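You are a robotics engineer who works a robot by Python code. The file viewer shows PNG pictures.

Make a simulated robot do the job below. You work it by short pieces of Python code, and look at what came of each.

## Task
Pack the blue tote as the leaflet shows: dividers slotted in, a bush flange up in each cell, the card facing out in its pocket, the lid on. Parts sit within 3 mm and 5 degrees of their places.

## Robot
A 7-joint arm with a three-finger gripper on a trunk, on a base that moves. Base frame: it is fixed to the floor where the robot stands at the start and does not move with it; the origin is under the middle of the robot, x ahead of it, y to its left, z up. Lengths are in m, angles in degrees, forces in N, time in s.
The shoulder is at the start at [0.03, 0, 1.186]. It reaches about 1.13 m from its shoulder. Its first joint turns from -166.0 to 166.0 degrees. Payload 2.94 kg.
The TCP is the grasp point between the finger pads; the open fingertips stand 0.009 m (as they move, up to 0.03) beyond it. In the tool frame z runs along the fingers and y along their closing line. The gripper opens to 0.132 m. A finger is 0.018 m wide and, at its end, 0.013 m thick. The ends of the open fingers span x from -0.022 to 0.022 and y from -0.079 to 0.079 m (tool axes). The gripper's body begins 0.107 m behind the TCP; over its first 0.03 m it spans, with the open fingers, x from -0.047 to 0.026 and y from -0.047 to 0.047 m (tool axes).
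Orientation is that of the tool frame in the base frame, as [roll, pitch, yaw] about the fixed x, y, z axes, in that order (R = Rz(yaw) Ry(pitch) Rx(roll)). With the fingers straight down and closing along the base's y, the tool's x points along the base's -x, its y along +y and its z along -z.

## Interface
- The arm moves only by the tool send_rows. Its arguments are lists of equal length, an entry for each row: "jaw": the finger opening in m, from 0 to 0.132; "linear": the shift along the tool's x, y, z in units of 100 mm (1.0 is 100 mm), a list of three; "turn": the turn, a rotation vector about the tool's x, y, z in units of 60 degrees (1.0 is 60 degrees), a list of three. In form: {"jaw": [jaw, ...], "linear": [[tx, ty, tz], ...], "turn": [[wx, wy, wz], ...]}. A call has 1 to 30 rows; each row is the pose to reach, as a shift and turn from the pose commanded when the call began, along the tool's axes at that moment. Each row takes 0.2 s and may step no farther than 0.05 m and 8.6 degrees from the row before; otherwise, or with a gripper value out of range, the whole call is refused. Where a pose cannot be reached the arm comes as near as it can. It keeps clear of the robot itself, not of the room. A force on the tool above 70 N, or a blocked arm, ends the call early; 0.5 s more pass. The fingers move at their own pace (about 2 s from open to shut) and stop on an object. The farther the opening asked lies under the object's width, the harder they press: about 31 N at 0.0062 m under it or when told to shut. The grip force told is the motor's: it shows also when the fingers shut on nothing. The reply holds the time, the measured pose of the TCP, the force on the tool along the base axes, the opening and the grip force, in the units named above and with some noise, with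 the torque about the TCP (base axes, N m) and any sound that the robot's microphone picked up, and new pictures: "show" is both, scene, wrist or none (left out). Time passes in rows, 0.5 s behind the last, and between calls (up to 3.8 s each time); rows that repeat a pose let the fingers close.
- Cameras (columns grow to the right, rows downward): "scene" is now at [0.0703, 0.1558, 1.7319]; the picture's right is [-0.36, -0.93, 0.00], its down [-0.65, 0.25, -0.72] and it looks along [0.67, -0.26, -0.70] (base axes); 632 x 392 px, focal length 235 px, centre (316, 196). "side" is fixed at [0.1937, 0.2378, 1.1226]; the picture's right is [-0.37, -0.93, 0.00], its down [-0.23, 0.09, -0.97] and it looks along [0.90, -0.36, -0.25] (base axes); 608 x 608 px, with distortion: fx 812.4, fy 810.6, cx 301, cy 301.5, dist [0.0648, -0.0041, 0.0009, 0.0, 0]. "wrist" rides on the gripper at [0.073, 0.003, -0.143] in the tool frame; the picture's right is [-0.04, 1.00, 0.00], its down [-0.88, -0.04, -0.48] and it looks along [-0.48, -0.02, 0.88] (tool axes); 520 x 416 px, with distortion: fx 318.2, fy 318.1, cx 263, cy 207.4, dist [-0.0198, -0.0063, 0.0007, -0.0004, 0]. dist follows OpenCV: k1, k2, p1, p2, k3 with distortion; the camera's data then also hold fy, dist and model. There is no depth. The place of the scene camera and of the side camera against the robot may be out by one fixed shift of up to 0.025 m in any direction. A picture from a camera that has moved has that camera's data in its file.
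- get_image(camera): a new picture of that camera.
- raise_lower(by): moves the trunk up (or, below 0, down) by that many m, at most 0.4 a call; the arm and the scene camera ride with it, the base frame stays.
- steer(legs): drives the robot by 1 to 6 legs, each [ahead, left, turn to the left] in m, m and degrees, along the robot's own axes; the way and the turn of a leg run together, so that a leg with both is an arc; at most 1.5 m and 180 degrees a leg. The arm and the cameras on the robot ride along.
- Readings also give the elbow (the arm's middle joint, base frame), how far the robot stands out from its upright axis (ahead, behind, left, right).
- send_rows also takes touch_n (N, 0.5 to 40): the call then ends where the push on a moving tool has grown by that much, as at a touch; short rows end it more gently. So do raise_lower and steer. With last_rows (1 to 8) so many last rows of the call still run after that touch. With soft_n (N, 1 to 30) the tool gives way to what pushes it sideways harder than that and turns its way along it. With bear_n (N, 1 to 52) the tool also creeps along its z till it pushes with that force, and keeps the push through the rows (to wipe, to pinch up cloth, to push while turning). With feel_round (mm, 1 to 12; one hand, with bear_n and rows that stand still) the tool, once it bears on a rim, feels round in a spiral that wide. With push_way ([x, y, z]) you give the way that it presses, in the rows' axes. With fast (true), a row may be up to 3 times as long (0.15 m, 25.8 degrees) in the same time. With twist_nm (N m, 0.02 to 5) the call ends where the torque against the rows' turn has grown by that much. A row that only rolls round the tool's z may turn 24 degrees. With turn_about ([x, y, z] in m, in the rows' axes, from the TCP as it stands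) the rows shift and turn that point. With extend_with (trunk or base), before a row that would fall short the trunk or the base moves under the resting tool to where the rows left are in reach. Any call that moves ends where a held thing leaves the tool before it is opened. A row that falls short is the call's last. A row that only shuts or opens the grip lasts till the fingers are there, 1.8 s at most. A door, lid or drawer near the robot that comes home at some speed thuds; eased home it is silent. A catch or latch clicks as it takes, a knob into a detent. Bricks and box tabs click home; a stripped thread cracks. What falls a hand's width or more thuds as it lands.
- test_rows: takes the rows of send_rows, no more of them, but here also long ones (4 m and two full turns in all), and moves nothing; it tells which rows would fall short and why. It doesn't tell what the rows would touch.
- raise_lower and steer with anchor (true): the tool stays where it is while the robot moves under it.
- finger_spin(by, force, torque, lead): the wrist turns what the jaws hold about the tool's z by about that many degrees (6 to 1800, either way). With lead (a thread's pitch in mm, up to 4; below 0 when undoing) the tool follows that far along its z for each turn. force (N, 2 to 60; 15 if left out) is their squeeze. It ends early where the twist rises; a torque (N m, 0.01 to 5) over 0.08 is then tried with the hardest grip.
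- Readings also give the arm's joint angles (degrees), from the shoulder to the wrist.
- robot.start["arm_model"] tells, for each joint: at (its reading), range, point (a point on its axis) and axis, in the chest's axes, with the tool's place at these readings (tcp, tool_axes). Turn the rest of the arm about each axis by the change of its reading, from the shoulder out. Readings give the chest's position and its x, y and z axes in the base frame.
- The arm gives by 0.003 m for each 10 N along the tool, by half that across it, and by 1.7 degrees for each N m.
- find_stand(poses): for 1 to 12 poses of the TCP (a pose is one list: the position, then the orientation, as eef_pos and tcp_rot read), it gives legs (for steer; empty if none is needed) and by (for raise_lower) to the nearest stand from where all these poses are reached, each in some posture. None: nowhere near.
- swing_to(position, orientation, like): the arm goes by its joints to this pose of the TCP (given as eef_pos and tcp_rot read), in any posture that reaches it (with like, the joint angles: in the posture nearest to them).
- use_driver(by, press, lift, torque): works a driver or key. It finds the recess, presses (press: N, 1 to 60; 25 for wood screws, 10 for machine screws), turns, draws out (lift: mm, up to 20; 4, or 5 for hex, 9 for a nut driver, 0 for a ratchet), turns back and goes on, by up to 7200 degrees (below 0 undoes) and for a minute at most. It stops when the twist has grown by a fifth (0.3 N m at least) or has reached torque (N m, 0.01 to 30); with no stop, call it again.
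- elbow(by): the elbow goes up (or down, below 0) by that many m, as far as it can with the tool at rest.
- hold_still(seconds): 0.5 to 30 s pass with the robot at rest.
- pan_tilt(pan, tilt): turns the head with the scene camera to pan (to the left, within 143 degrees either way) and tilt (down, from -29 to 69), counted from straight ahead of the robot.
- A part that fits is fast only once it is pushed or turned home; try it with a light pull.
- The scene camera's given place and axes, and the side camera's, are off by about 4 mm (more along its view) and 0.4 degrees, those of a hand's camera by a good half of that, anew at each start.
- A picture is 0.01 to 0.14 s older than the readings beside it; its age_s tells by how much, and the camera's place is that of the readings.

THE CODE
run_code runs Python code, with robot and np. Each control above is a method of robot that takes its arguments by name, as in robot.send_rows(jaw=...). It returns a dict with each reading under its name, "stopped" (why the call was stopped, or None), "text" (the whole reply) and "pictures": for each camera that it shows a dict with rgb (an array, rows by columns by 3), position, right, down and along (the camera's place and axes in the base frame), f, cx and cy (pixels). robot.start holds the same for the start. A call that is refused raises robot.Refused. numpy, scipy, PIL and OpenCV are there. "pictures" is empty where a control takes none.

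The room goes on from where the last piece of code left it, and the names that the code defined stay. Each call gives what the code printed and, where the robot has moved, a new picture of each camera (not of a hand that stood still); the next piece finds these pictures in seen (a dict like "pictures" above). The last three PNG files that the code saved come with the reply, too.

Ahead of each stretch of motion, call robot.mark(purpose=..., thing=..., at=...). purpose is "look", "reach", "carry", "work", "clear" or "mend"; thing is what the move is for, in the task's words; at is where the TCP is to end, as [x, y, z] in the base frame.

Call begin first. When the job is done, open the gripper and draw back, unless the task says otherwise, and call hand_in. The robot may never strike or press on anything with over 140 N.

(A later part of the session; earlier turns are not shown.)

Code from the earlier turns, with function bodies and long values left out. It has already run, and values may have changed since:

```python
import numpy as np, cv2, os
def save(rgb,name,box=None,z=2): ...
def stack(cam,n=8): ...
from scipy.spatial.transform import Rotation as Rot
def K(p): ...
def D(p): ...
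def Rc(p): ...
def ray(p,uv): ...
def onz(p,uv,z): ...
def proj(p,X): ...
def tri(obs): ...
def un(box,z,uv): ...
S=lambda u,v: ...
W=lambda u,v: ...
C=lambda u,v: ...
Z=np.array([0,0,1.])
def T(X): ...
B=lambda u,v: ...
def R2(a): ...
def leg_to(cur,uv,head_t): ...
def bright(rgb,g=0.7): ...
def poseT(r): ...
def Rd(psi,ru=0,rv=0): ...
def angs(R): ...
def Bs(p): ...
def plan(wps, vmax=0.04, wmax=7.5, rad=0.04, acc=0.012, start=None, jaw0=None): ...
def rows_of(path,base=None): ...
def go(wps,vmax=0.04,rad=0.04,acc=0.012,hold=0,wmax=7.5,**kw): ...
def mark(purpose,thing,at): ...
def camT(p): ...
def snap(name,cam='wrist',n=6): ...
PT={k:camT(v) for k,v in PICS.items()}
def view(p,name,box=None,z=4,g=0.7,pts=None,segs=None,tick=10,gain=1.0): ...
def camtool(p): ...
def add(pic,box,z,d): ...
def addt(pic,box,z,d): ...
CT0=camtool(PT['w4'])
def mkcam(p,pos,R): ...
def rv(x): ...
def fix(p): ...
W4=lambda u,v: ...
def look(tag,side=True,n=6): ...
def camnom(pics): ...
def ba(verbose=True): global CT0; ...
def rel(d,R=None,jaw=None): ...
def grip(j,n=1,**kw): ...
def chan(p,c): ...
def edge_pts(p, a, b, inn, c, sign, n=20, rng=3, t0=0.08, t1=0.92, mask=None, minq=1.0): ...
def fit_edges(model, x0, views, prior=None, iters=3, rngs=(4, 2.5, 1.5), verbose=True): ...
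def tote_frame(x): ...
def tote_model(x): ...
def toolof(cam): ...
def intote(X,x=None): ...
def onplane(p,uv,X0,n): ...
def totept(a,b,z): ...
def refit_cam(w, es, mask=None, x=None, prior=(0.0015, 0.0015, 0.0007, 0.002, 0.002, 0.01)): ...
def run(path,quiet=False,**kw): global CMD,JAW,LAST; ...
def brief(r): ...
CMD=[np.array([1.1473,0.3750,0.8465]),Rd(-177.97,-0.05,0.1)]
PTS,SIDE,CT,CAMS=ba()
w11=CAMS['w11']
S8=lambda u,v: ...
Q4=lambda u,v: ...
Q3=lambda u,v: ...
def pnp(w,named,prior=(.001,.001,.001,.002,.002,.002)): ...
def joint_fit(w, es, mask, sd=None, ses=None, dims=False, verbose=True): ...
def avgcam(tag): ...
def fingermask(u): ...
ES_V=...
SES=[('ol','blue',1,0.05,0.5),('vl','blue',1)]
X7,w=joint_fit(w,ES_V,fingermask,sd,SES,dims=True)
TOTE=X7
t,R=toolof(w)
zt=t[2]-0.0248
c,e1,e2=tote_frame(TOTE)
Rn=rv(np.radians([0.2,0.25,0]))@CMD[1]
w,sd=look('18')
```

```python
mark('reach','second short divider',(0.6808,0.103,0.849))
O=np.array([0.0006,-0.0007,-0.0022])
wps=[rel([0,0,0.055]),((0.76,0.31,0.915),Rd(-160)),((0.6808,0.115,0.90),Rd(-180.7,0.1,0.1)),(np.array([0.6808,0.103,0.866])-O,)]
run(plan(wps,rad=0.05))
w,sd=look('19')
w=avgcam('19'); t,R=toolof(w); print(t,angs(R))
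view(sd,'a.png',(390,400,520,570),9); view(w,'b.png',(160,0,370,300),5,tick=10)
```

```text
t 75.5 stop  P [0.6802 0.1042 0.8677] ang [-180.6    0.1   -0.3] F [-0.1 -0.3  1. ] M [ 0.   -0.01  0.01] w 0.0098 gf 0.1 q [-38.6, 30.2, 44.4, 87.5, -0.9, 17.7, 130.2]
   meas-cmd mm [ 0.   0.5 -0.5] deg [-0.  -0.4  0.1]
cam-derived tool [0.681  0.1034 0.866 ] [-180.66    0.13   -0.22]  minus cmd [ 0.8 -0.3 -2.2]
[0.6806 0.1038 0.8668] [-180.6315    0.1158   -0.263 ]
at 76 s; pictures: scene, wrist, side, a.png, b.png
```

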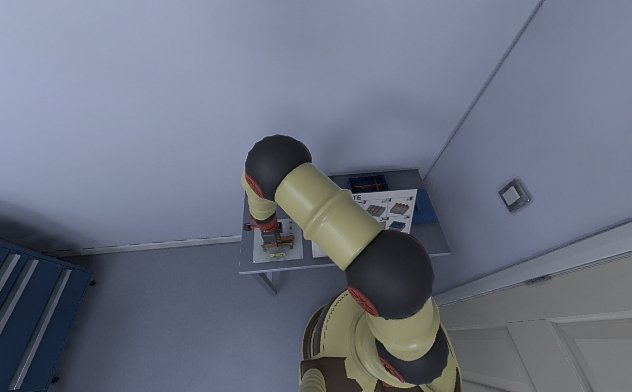

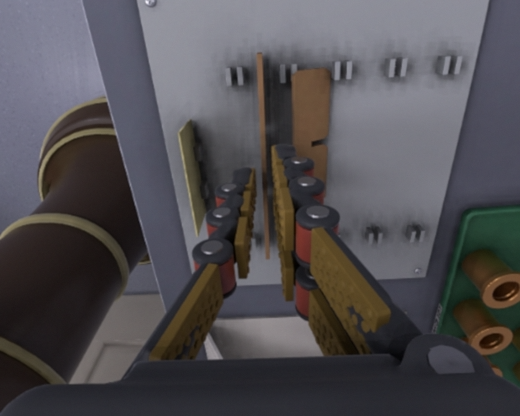

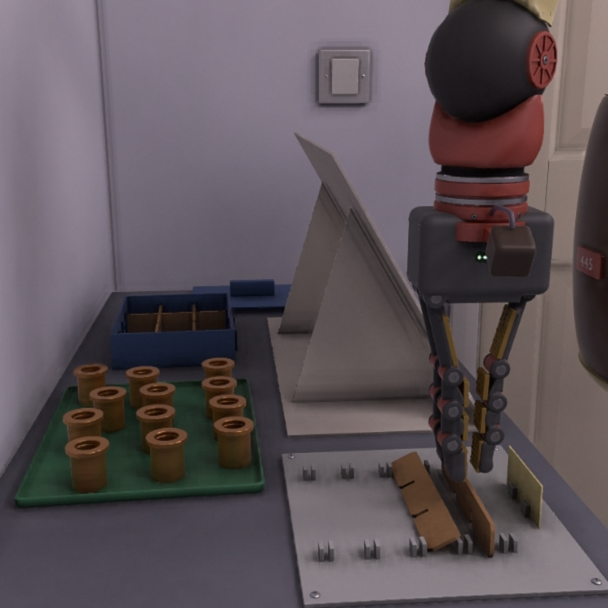

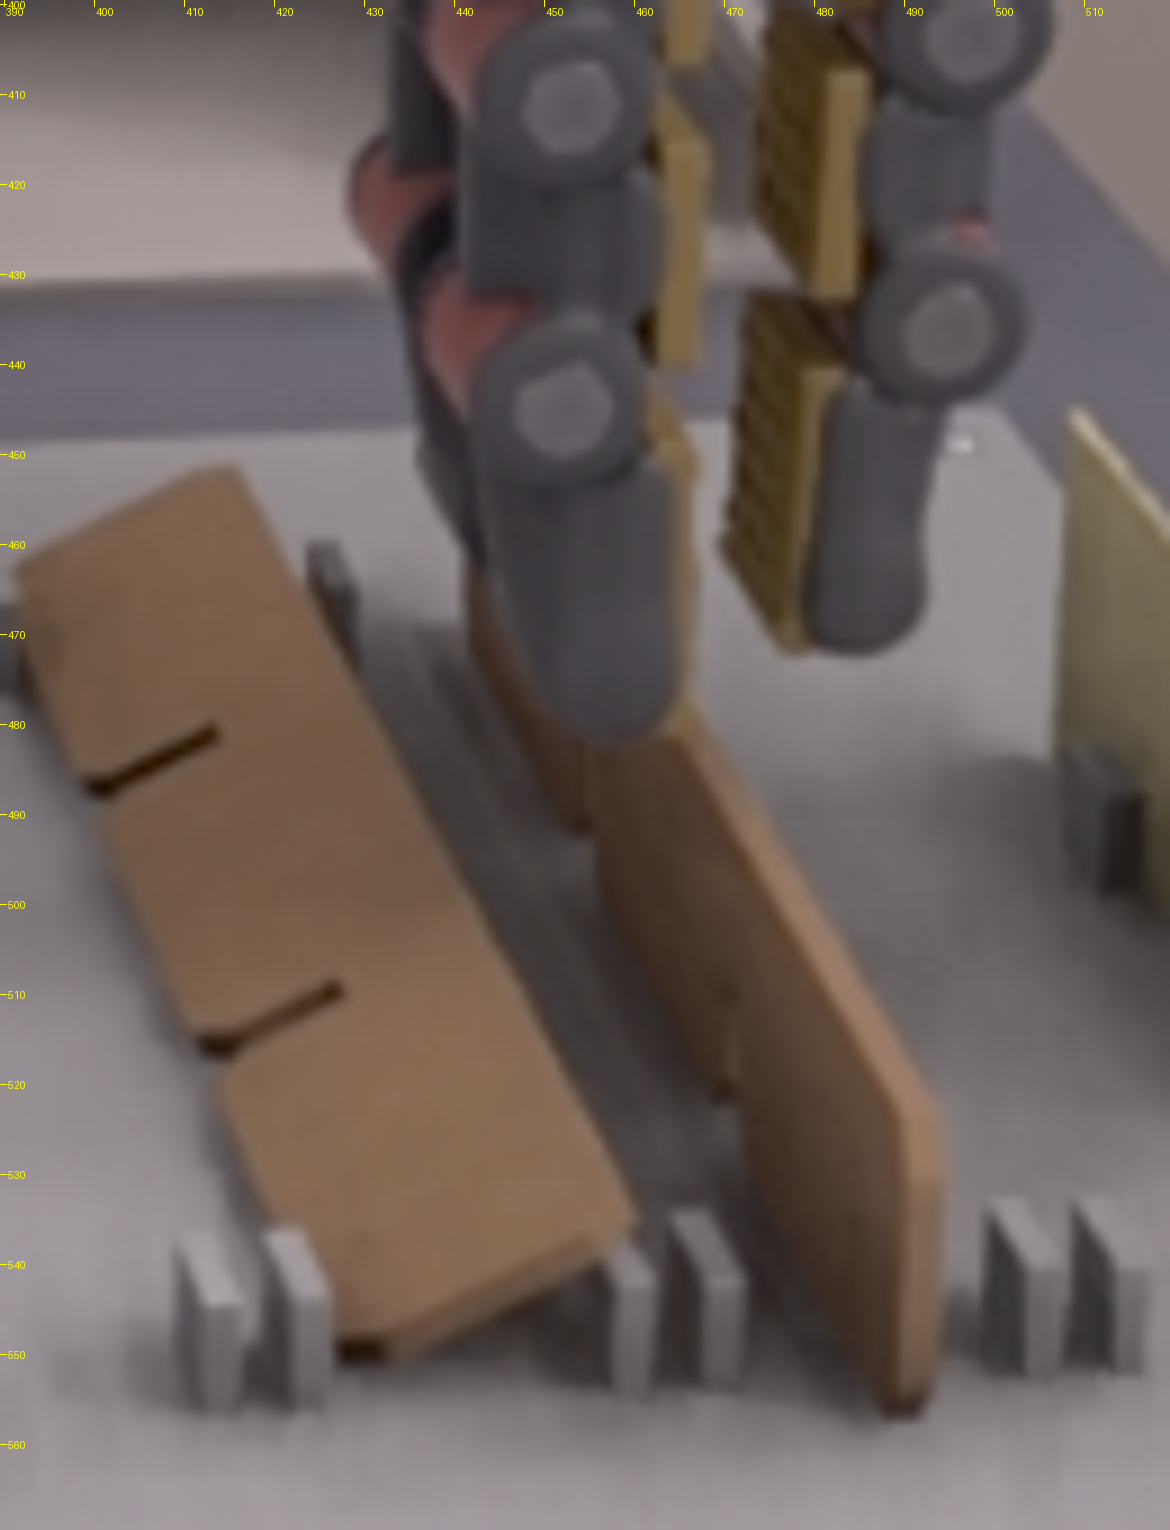

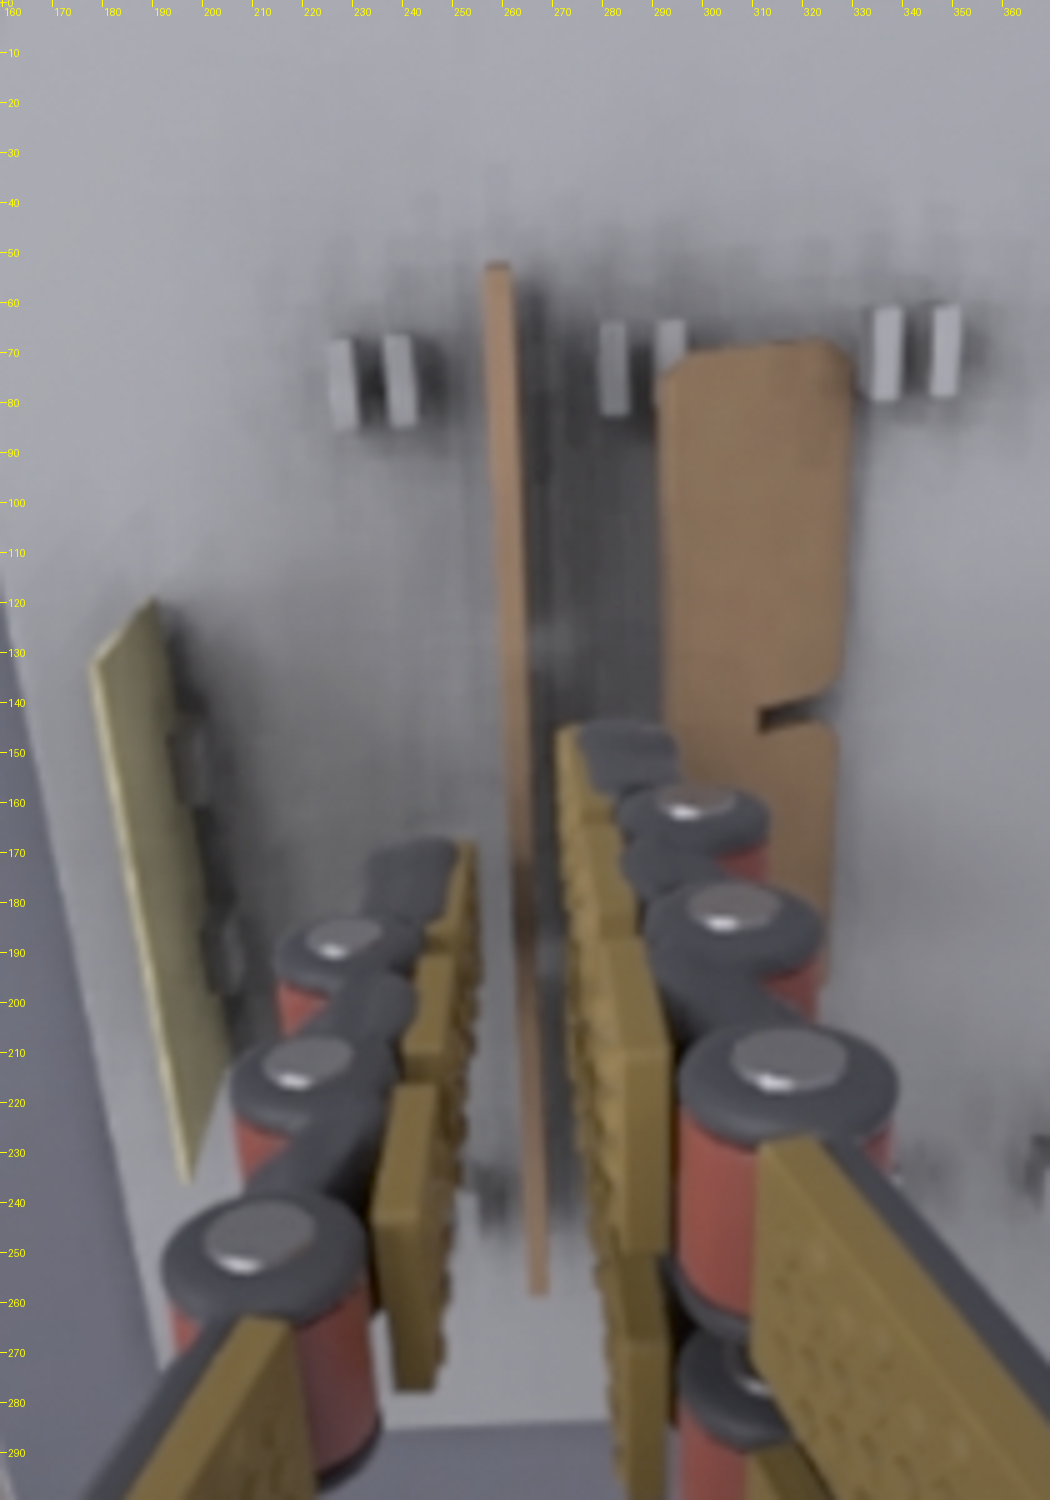

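```python
for uv,dz in(((259.2,52),-0.002),((267.3,258.5),0)):
    X=onz(w,uv,0.824+dz); print(X,(R.T@(X-t)*1e3).round(1))
r=go([rel([0,0,-0.0175])],vmax=0.007,acc=0.003,touch_n=3)
assert not r['stopped']
r=grip(0.0,2); assert r['grip_width']>0.0015
yaw=np.degrees(TOTE[2])
mark('carry','second short divider',totept(0,0,0.858))
tgt=totept(-0.0005,-0.0005,0.895)
wps=[rel([0,0,0.075]),((0.73,0.32,0.935),Rd(-165)),(tgt+[-0.03,0,0.035],Rd(-90+yaw,0.1,0.2)),(tgt,)]
run(plan(wps,rad=0.04))
look('20'); w=avgcam('20'); sd=fix(PT['s20'])
X7,w=joint_fit(w,ES_V,fingermask,sd,SES); TOTE=X7; t,R=toolof(w); print(t,intote(t),angs(R))
view(w,'a.png',(90,20,450,300),4.3,g=0.5,segs=[v[:2] for v in tote_model(TOTE).values()]); view(sd,'b.png',(95,250,250,380),8,g=0.5)
```

```text
[0.6116 0.105  0.822 ] [69.2  0.3 44.5]
[0.748  0.1029 0.824 ] [-67.1  -0.2  43.1]
t 76.9 stop  P [0.6798 0.1032 0.8488] ang [-180.6    0.1   -0.3] F [ 0.1 -0.8 -0.2] M [0.03 0.01 0.  ] w 0.0098 gf 0.1 q [-38.7, 32.3, 44.9, 86.1, -1.0, 16.5, 130.4]
   meas-cmd mm [-0.4 -0.5 -1.9] deg [-0.  -0.4  0.1]
t 78.0 stop  P [0.6798 0.103  0.849 ] ang [-180.6    0.1   -0.3] F [-0.2 -0.4  0.2] M [0.02 0.03 0.02] w 0.003 gf 28.0 q [-38.7, 32.3, 44.8, 86.1, -1.0, 16.6, 130.4]
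    ['mean force: [-0.16, -0.1, -0.15]']
   meas-cmd mm [-0.4 -0.7 -1.7] deg [-0.  -0.4  0.1]
t 83.6 stop  P [1.1488 0.3512 0.8955] ang [-88.    0.1   0.1] F [ 0.5  0.9 -0.1] M [-0.04 -0.02  0.03] w 0.003 gf 27.7 q [13.2, 43.7, 32.6, 68.2, 0.3, 35.1, -15.4]
   meas-cmd mm [1.  0.7 0.5] deg [-0.   -0.1   0.02]
cam-derived tool [1.149  0.3507 0.8953] [-87.94   0.05   0.03]  minus cmd [1.2 0.2 0.3]
[(0, 'on', 20, -0.1, 0.07), (0, 'of', 20, 0.0, 0.09), (0, 'or', 20, -0.05, 0.41), (0, 'or', 20, 0.1, 0.24), (0, 'ol', 5, 0.3, 0.1), (0, 'in', 20, -0.0, 0.06), (0, 'if', 20, -0.05, 0.09), (0, 'il', 5, 0.2, 0.17), (1, 'sol', 20, -0.05, 0.12), (1, 'svl', 20, -0.0, 0.07)]
tote [1.1488 0.3511 0.0342 0.8378 0.1912 0.1449 0.0029] 1.96 cam shift [-0.  -0.7 -0.5] [-0.07  0.02  0.01]
[1.1488 0.3501 0.8948] [-0.0108 -1.0374 57.0058] [-87.9557   0.0035   0.0819]
at 84 s; pictures: scene, wrist, side, a.png, b.png
```

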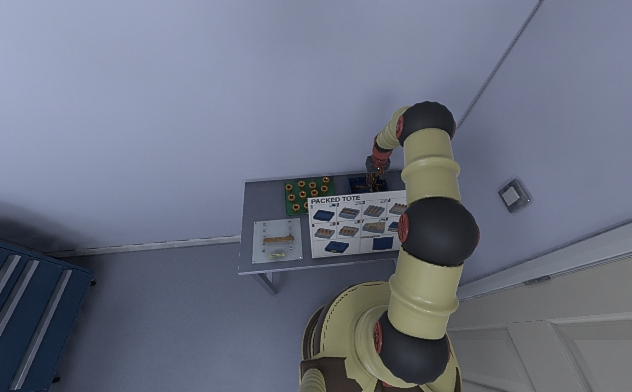

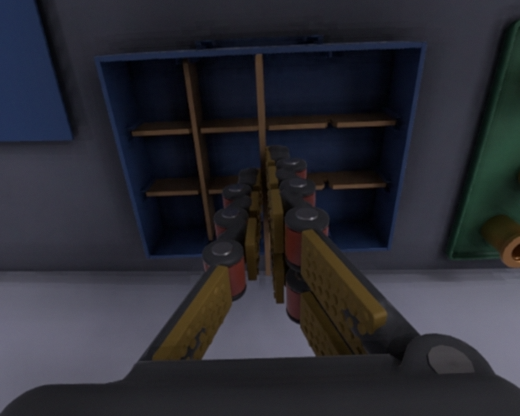

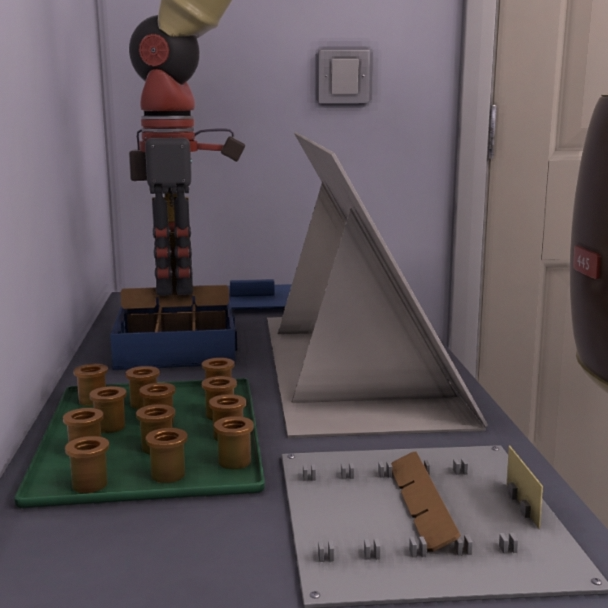

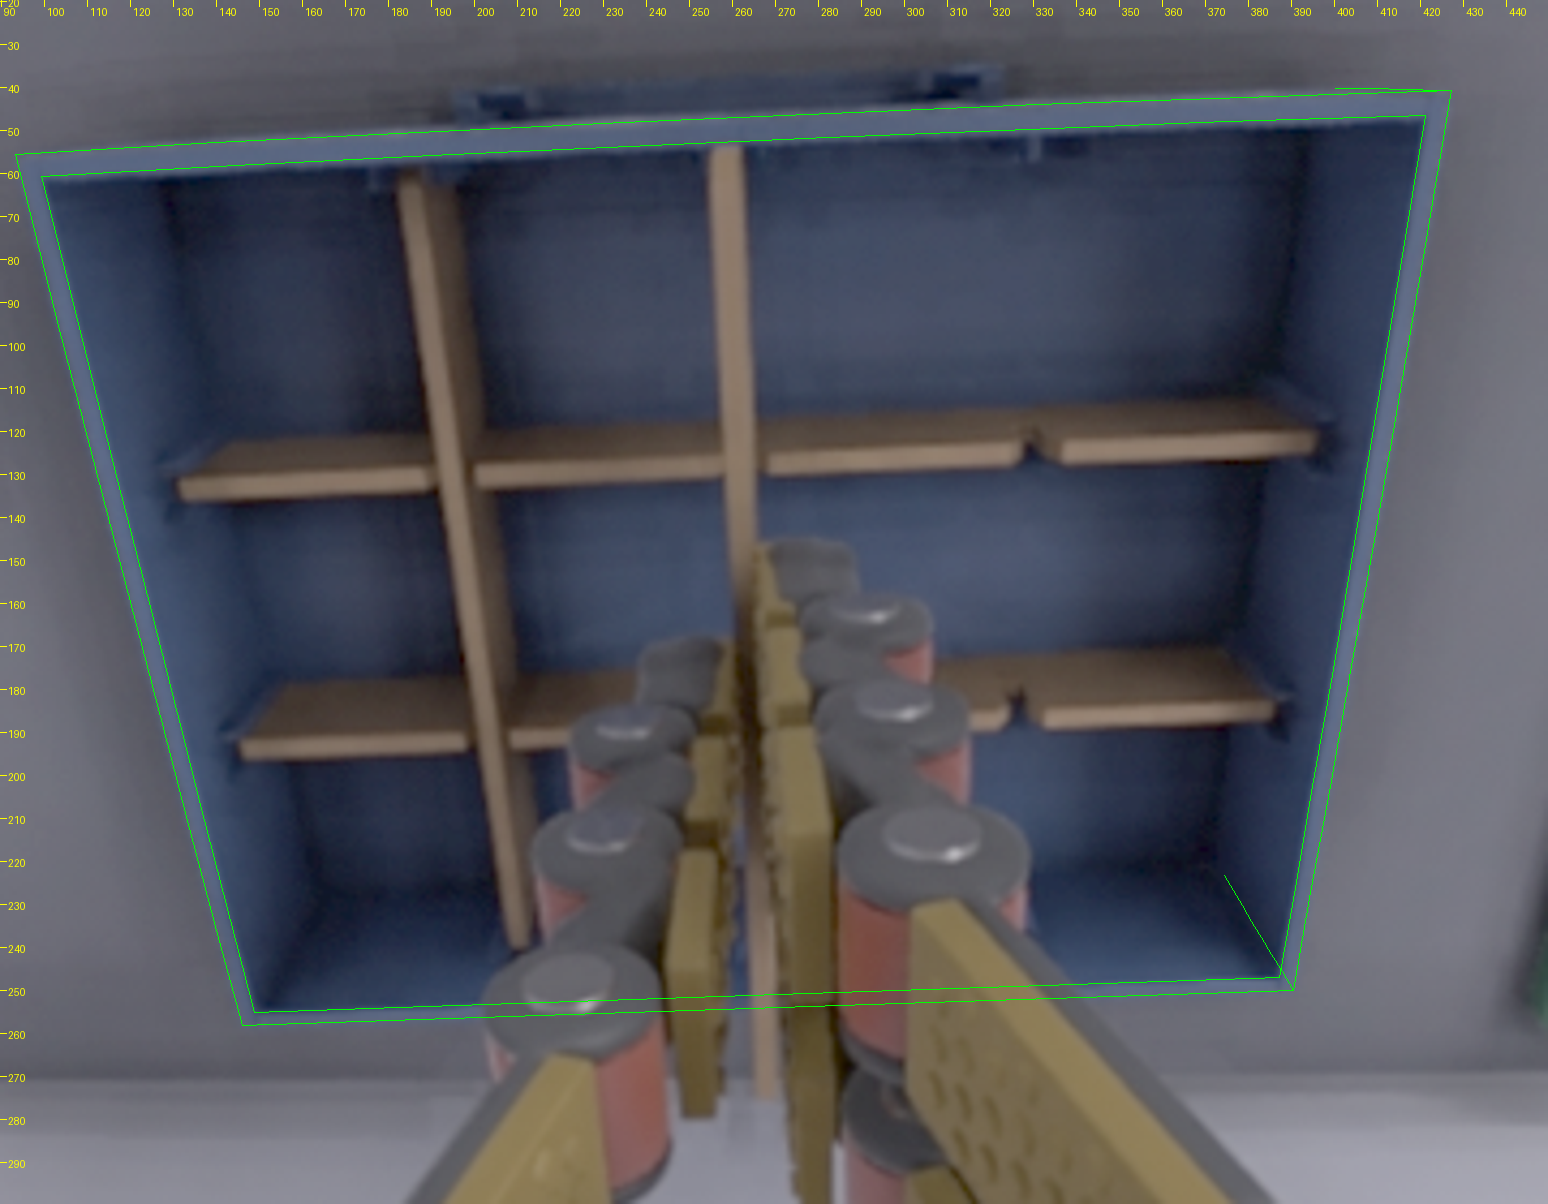

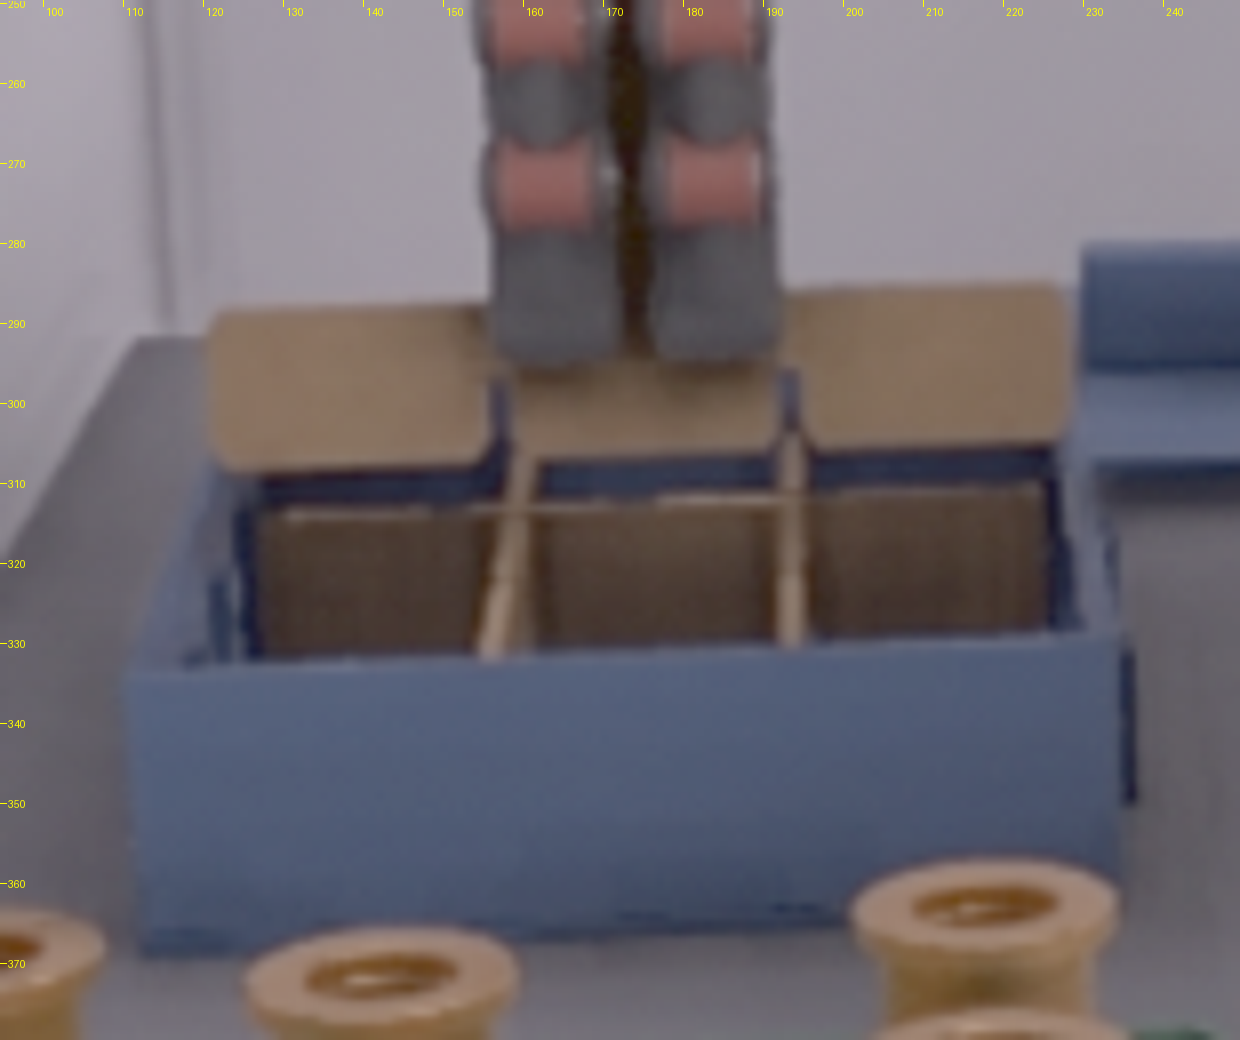

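```python
c,e1,e2=tote_frame(TOTE)
hs=[intote(onplane(sd,uv,t-e1*0.0015,e1)) for uv in((156.9,299),(193.2,297.5))]; print(hs)
ls=[intote(onplane(sd,uv,t,e1)) for uv in((157.5,322),(193.5,320.3))]; print(ls)
dv=np.clip(((ls[0][1]+ls[1][1])-(hs[0][1]+hs[1][1]))/2e3,-0.001,0.001); print(dv)
mark('work','second short divider',totept(0,0,0.858))
r=go([rel([0,dv,-0.004]),rel([0,dv,-0.0365])],vmax=0.005,acc=0.002,rad=0.001,touch_n=5)
if not r['stopped']:
    mark('clear','second short divider',CMD[0]+[0,0,0.05]); grip(0.010,1)
w,sd=look('21')
view(w,'a.png',(50,20,470,300),3.7,g=0.5); view(sd,'b.png',(95,250,250,380),8,g=0.5)
```

```text
[array([-1.5108, 21.9929, 16.9079]), array([ -1.5108, -24.1225,  17.2648])]
[array([ -0.0108,  22.7597, -14.2418]), array([ -0.0108, -23.3762, -13.7838])]
0.0007565547461747872
t 85.8 stop  P [1.1484 0.3519 0.859 ] ang [-88.    0.1   0.1] F [-0.5  0.5  0. ] M [ 0.02 -0.03  0.01] w 0.003 gf 28.3 q [13.1, 47.7, 32.8, 65.7, 0.4, 33.4, -15.4]
   meas-cmd mm [0.6 0.7 0.5] deg [-0.   -0.1   0.02]
t 86.8 stop  P [1.1473 0.3522 0.8591] ang [-88.    0.1   0.1] F [-0.8 -0.1  0.1] M [ 0.02 -0.02 -0.01] w 0.0101 gf 0.0 q [13.1, 47.7, 32.8, 65.6, 0.4, 33.5, -15.4]
    ['mean force: [0.2, -0.05, 0.02]']
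   meas-cmd mm [-0.5  1.   0.6] deg [-0.   -0.1   0.02]
cam-derived tool [1.1482 0.3526 0.8575] [-87.99  -0.02   0.08]  minus cmd [ 0.4  1.4 -1. ]
at 87 s; pictures: scene, wrist, side, a.png, b.png
```

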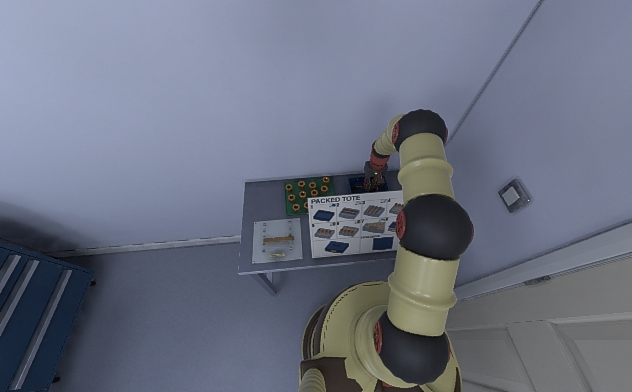

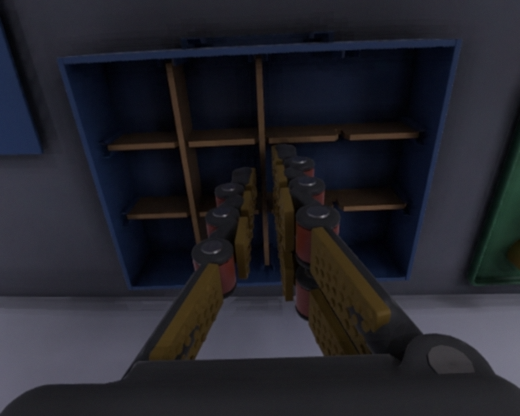

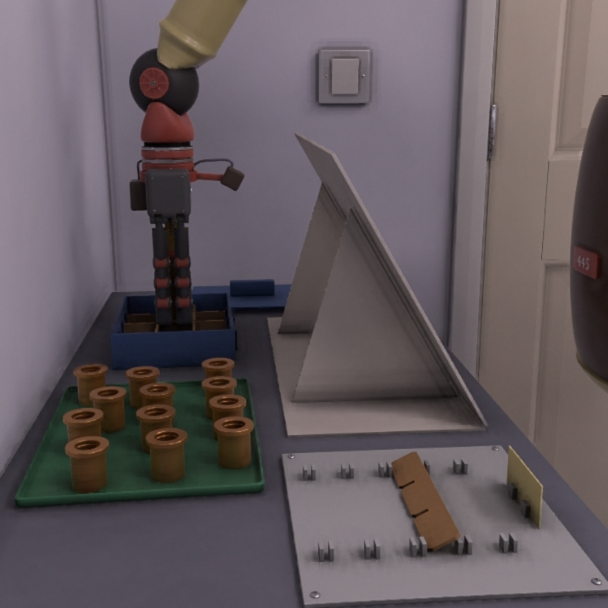

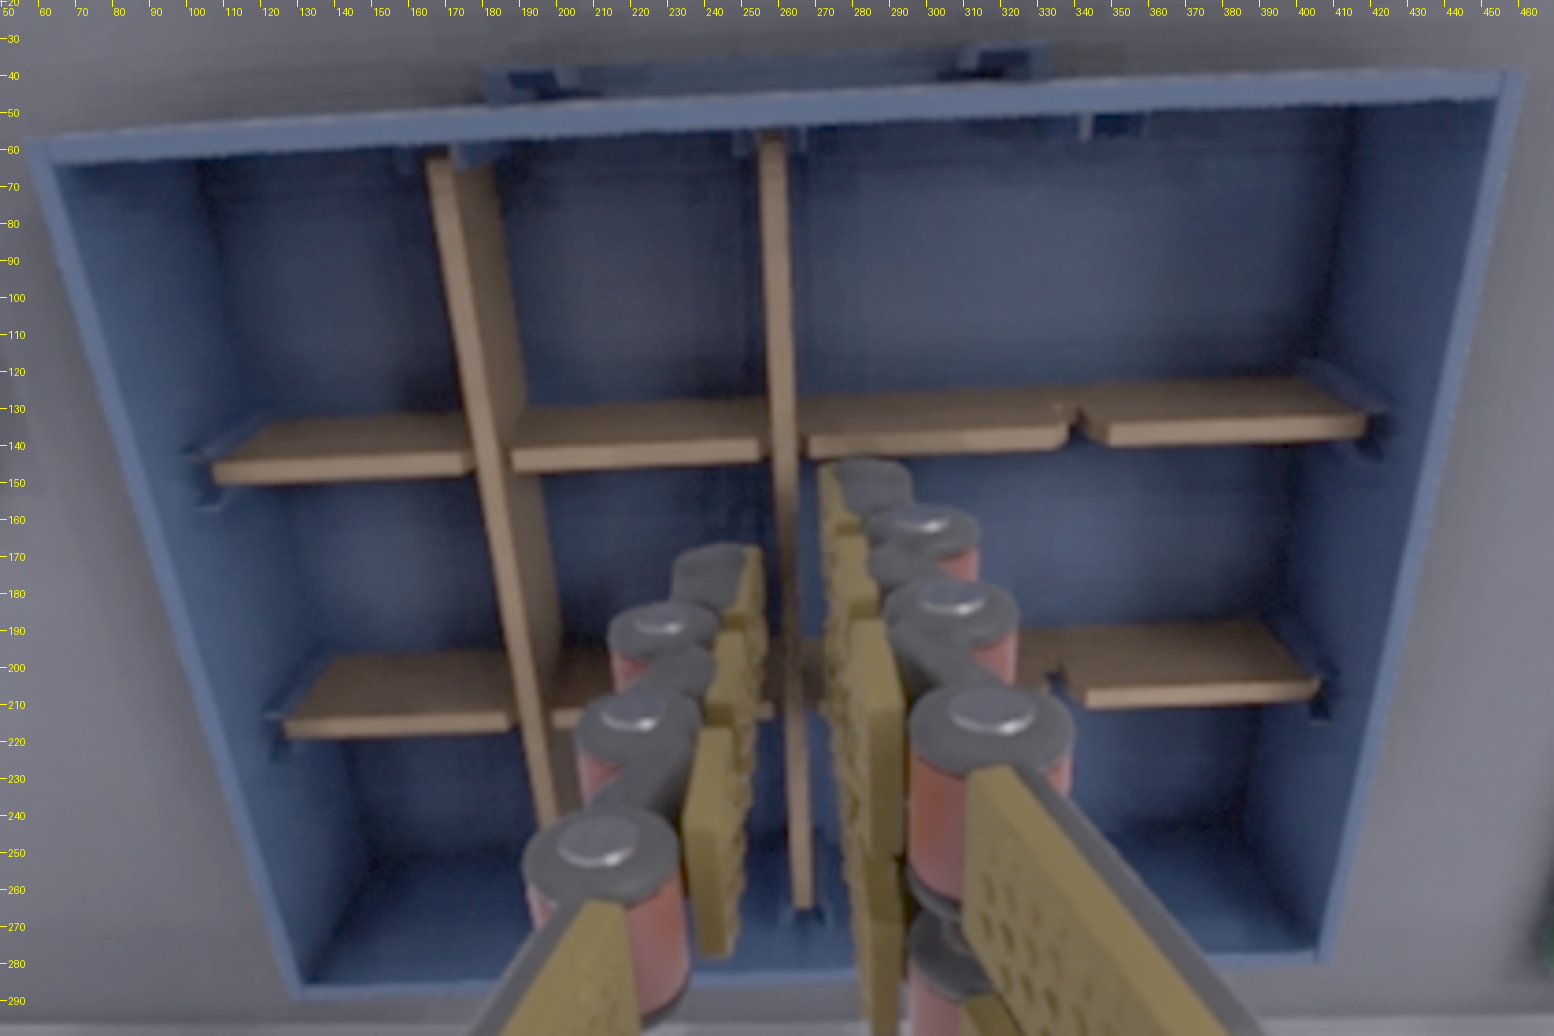

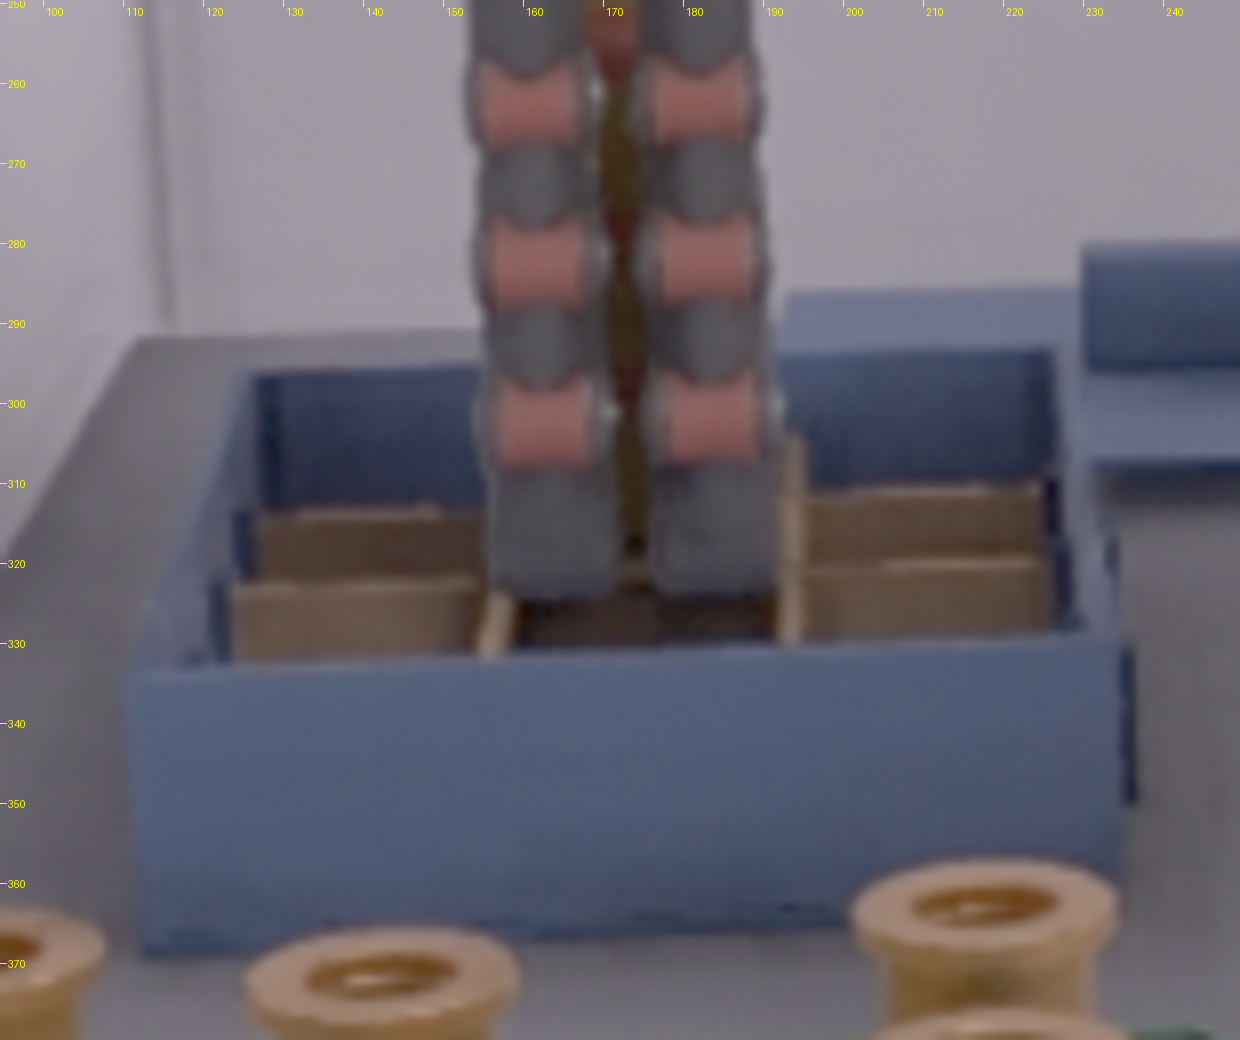

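```python
w19=pnp(avgcam('19'),[(PTS['snr'],(150,1.5)),(PTS['sfl'],(417,270.5)),(PTS['S1a'] if 'S1a' in PTS else np.array([0.6681,0.1351,0.8058]),un((160,0),5,(758,720)))])
w14=pnp(avgcam('14'),[(PTS['sfr'],un((160,0),5,(84,1288))),(PTS['pfr'],un((160,0),5,(45,1326))),(np.array([0.6681,0.1351,0.8058]),un((160,0),5,(634,521)))])
s21=fix(PT['s21'])
def s1_model(x):
    v0,z0,th_,yw,H=x; e1=np.array([np.cos(yw),np.sin(yw),0]); e2=np.array([-np.sin(yw),np.cos(yw),0]); up=-e2*np.cos(th_)+Z*np.sin(th_); nrm=e2*np.sin(th_)+Z*np.cos(th_)
    c=np.array([0.6914,v0,z0]); h=0.064*e1
    return dict(bu=(c-h,c+h,up),bl=(c-h-nrm*.003,c+h-nrm*.003,up),tu=(c+H*up-h,c+H*up+h,-up),tl=(c+H*up-nrm*.003-h,c+H*up-nrm*.003+h,-up))
views=[(s21,[('tu','red',1,0.1,0.8),('bl','red',1,0.1,0.27),('bl','red',1,0.42,0.6)],None),(w14,[('bu','red',1,0.05,0.25),('bu','red',1,0.38,0.5)],None),(w19,[('bu','red',1,0.08,0.25),('tl','red',1,0.1,0.35)],None),(w11,[('bu','red',1,0.1,0.25),('bu','red',1,0.38,0.5)],None)]
x=fit_edges(s1_model,[0.1475,0.7995,np.radians(19),0,0.0275],views,prior=[.003,.003,.1,.05,.0005]); print(x,np.degrees(x[2:4]))
M=s1_model(x)
for k,v in M.items(): print(k,v[0],v[1])
for n,uv in dict(a=(873,320),b=(903,320),c=(873,400),d=(655,325),e=(686,325),f=(600,325),g=(629,325)).items(): print(n,onz(w19,un((160,0),5,uv),0.8062))
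view(s21,'a.png',(370,440,480,565),11,segs=[v[:2] for v in M.values()]); view(w19,'b.png',(260,50,370,200),9,segs=[v[:2] for v in M.values()])
```

```text
pnp shift [-0.8 -0.4 -0.4] [-0.03  0.08 -0.13] res [ 0.2 -0.4 -0.  -0.2 -0.3  0.6]
pnp shift [-0.5 -0.7  0.5] [-0.05 -0.   -0.02] res [-0.   0.1 -0.1  0.   0.  -0.1]
[(0, 'tu', 20, 0.02, 0.09), (0, 'bl', 15, 0.16, 0.36), (0, 'bl', 20, 0.28, 0.05), (1, 'bu', 20, -0.21, 0.08), (1, 'bu', 20, -0.14, 0.05), (2, 'bu', 20, 0.39, 0.08), (2, 'tl', 17, -0.11, 0.31), (3, 'bu', 20, -0.13, 0.05), (3, 'bu', 20, -0.11, 0.09)]
[ 0.1469  0.7991  0.5263 -0.0033  0.0265] [30.152  -0.1888]
bu [0.6274 0.1471 0.7991] [0.7554 0.1467 0.7991]
bl [0.6274 0.1456 0.7965] [0.7554 0.1452 0.7965]
tu [0.6273 0.1242 0.8125] [0.7553 0.1238 0.8125]
tl [0.6273 0.1227 0.8099] [0.7553 0.1223 0.8099]
a [0.6196 0.1481 0.8062]
b [0.6198 0.1517 0.8062]
c [0.6286 0.1485 0.8062]
d [0.6189 0.1224 0.8062]
e [0.6191 0.1261 0.8062]
f [0.6185 0.1159 0.8062]
g [0.6187 0.1193 0.8062]
at 87 s; pictures: a.png, b.png
```

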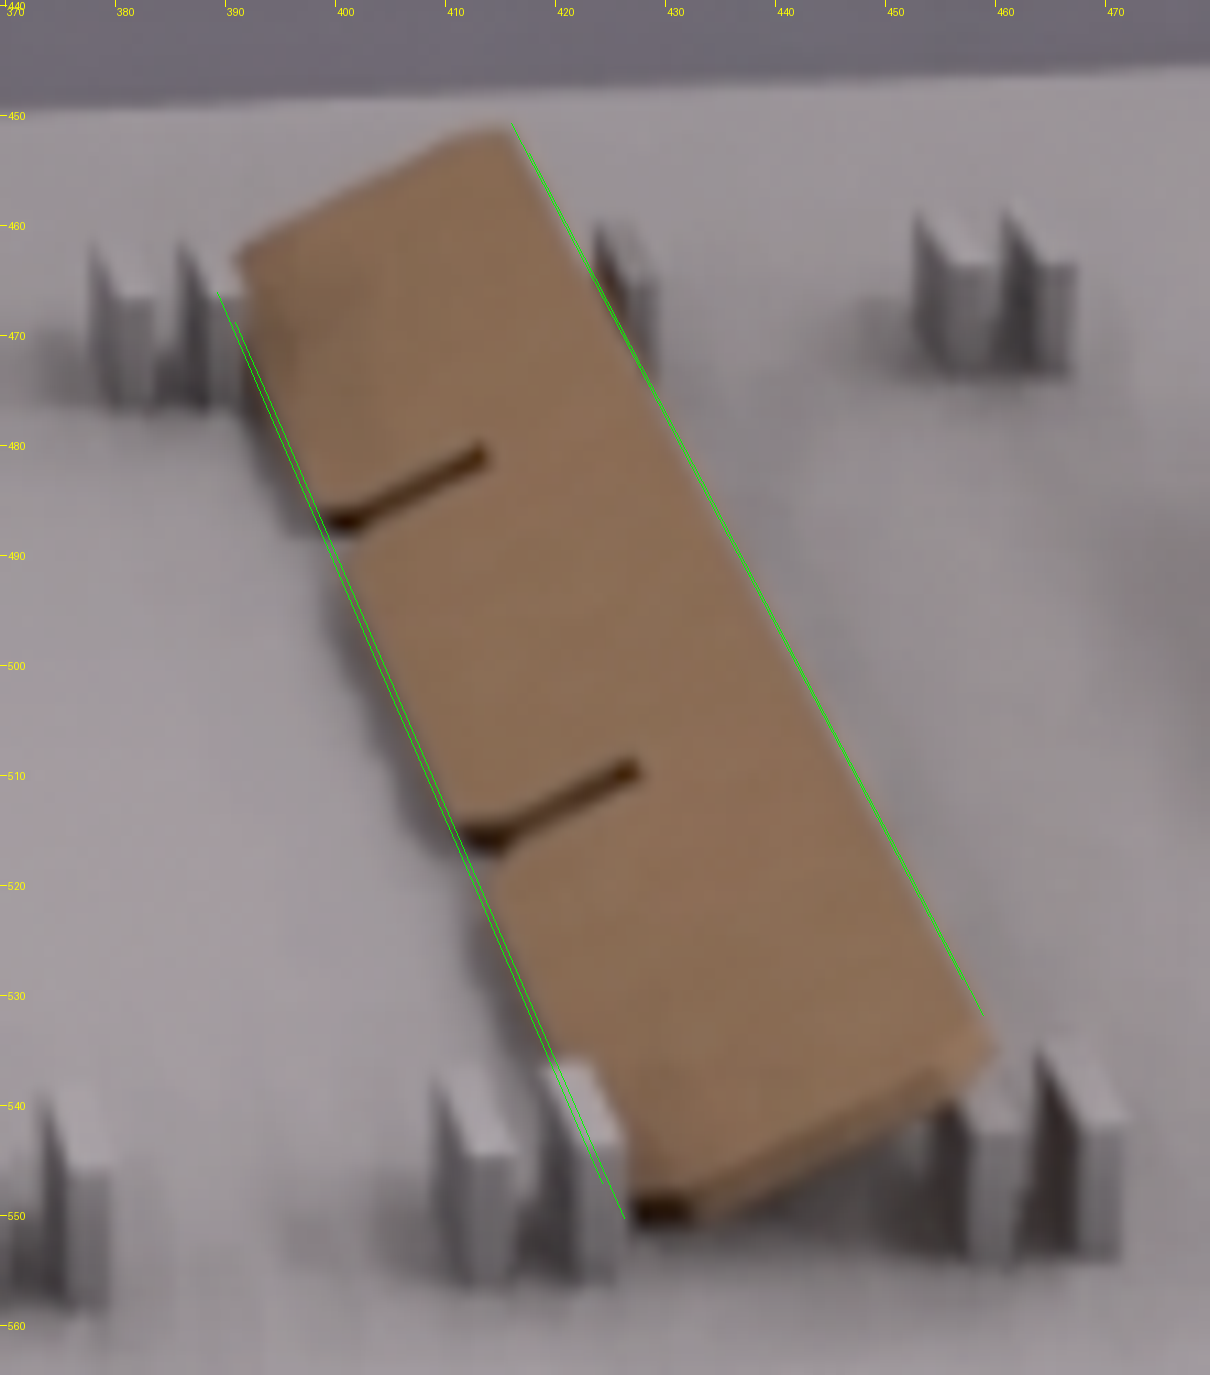

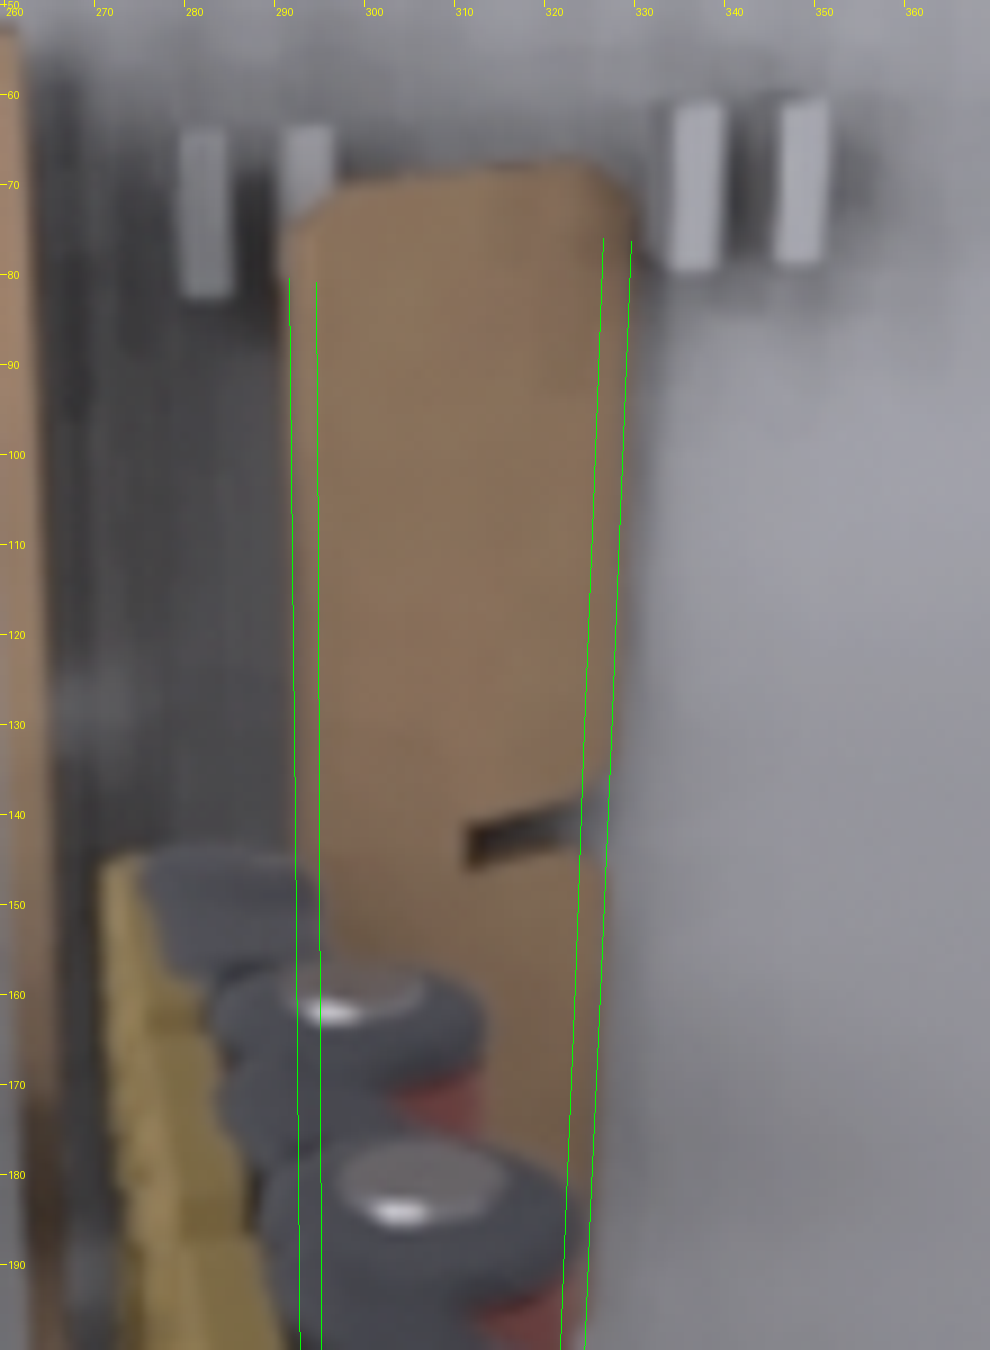

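```python
mark('reach','slanted short divider',(0.6914,0.1355,0.834))
O=np.array([0.0,-0.0003,-0.0018])
wps=[rel([0,0,0.055]),((0.76,0.31,0.915),Rd(-160),0.032),((0.6914,0.145,0.90),Rd(-180.2,0,0.2)),(np.array([0.6914,0.1352,0.856])-O,)]
run(plan(wps,rad=0.05))
w,sd=look('22')
w=avgcam('22'); t,R=toolof(w); print(t,angs(R))
view(sd,'a.png',(350,400,500,570),9); view(w,'b.png',(160,0,370,300),5,tick=10)
```

```text
t 91.8 stop  P [0.6924 0.1352 0.8559] ang [-180.2   -0.2    0. ] F [-0.2 -0.5 -0.1] M [-0.01  0.01 -0.02] w 0.0319 gf 0.1 q [-35.4, 33.2, 43.4, 84.2, 0.5, 19.0, 125.0]
   meas-cmd mm [ 1.  -0.3 -1.9] deg [-0.2 -0.2  0. ]
cam-derived tool [0.6924 0.136  0.8555] [-179.97   -0.17    0.11]  minus cmd [ 1.   0.5 -2.3]
[0.6924 0.1356 0.8557] [-180.0841   -0.1853    0.0555]
at 92 s; pictures: scene, wrist, side, a.png, b.png
```

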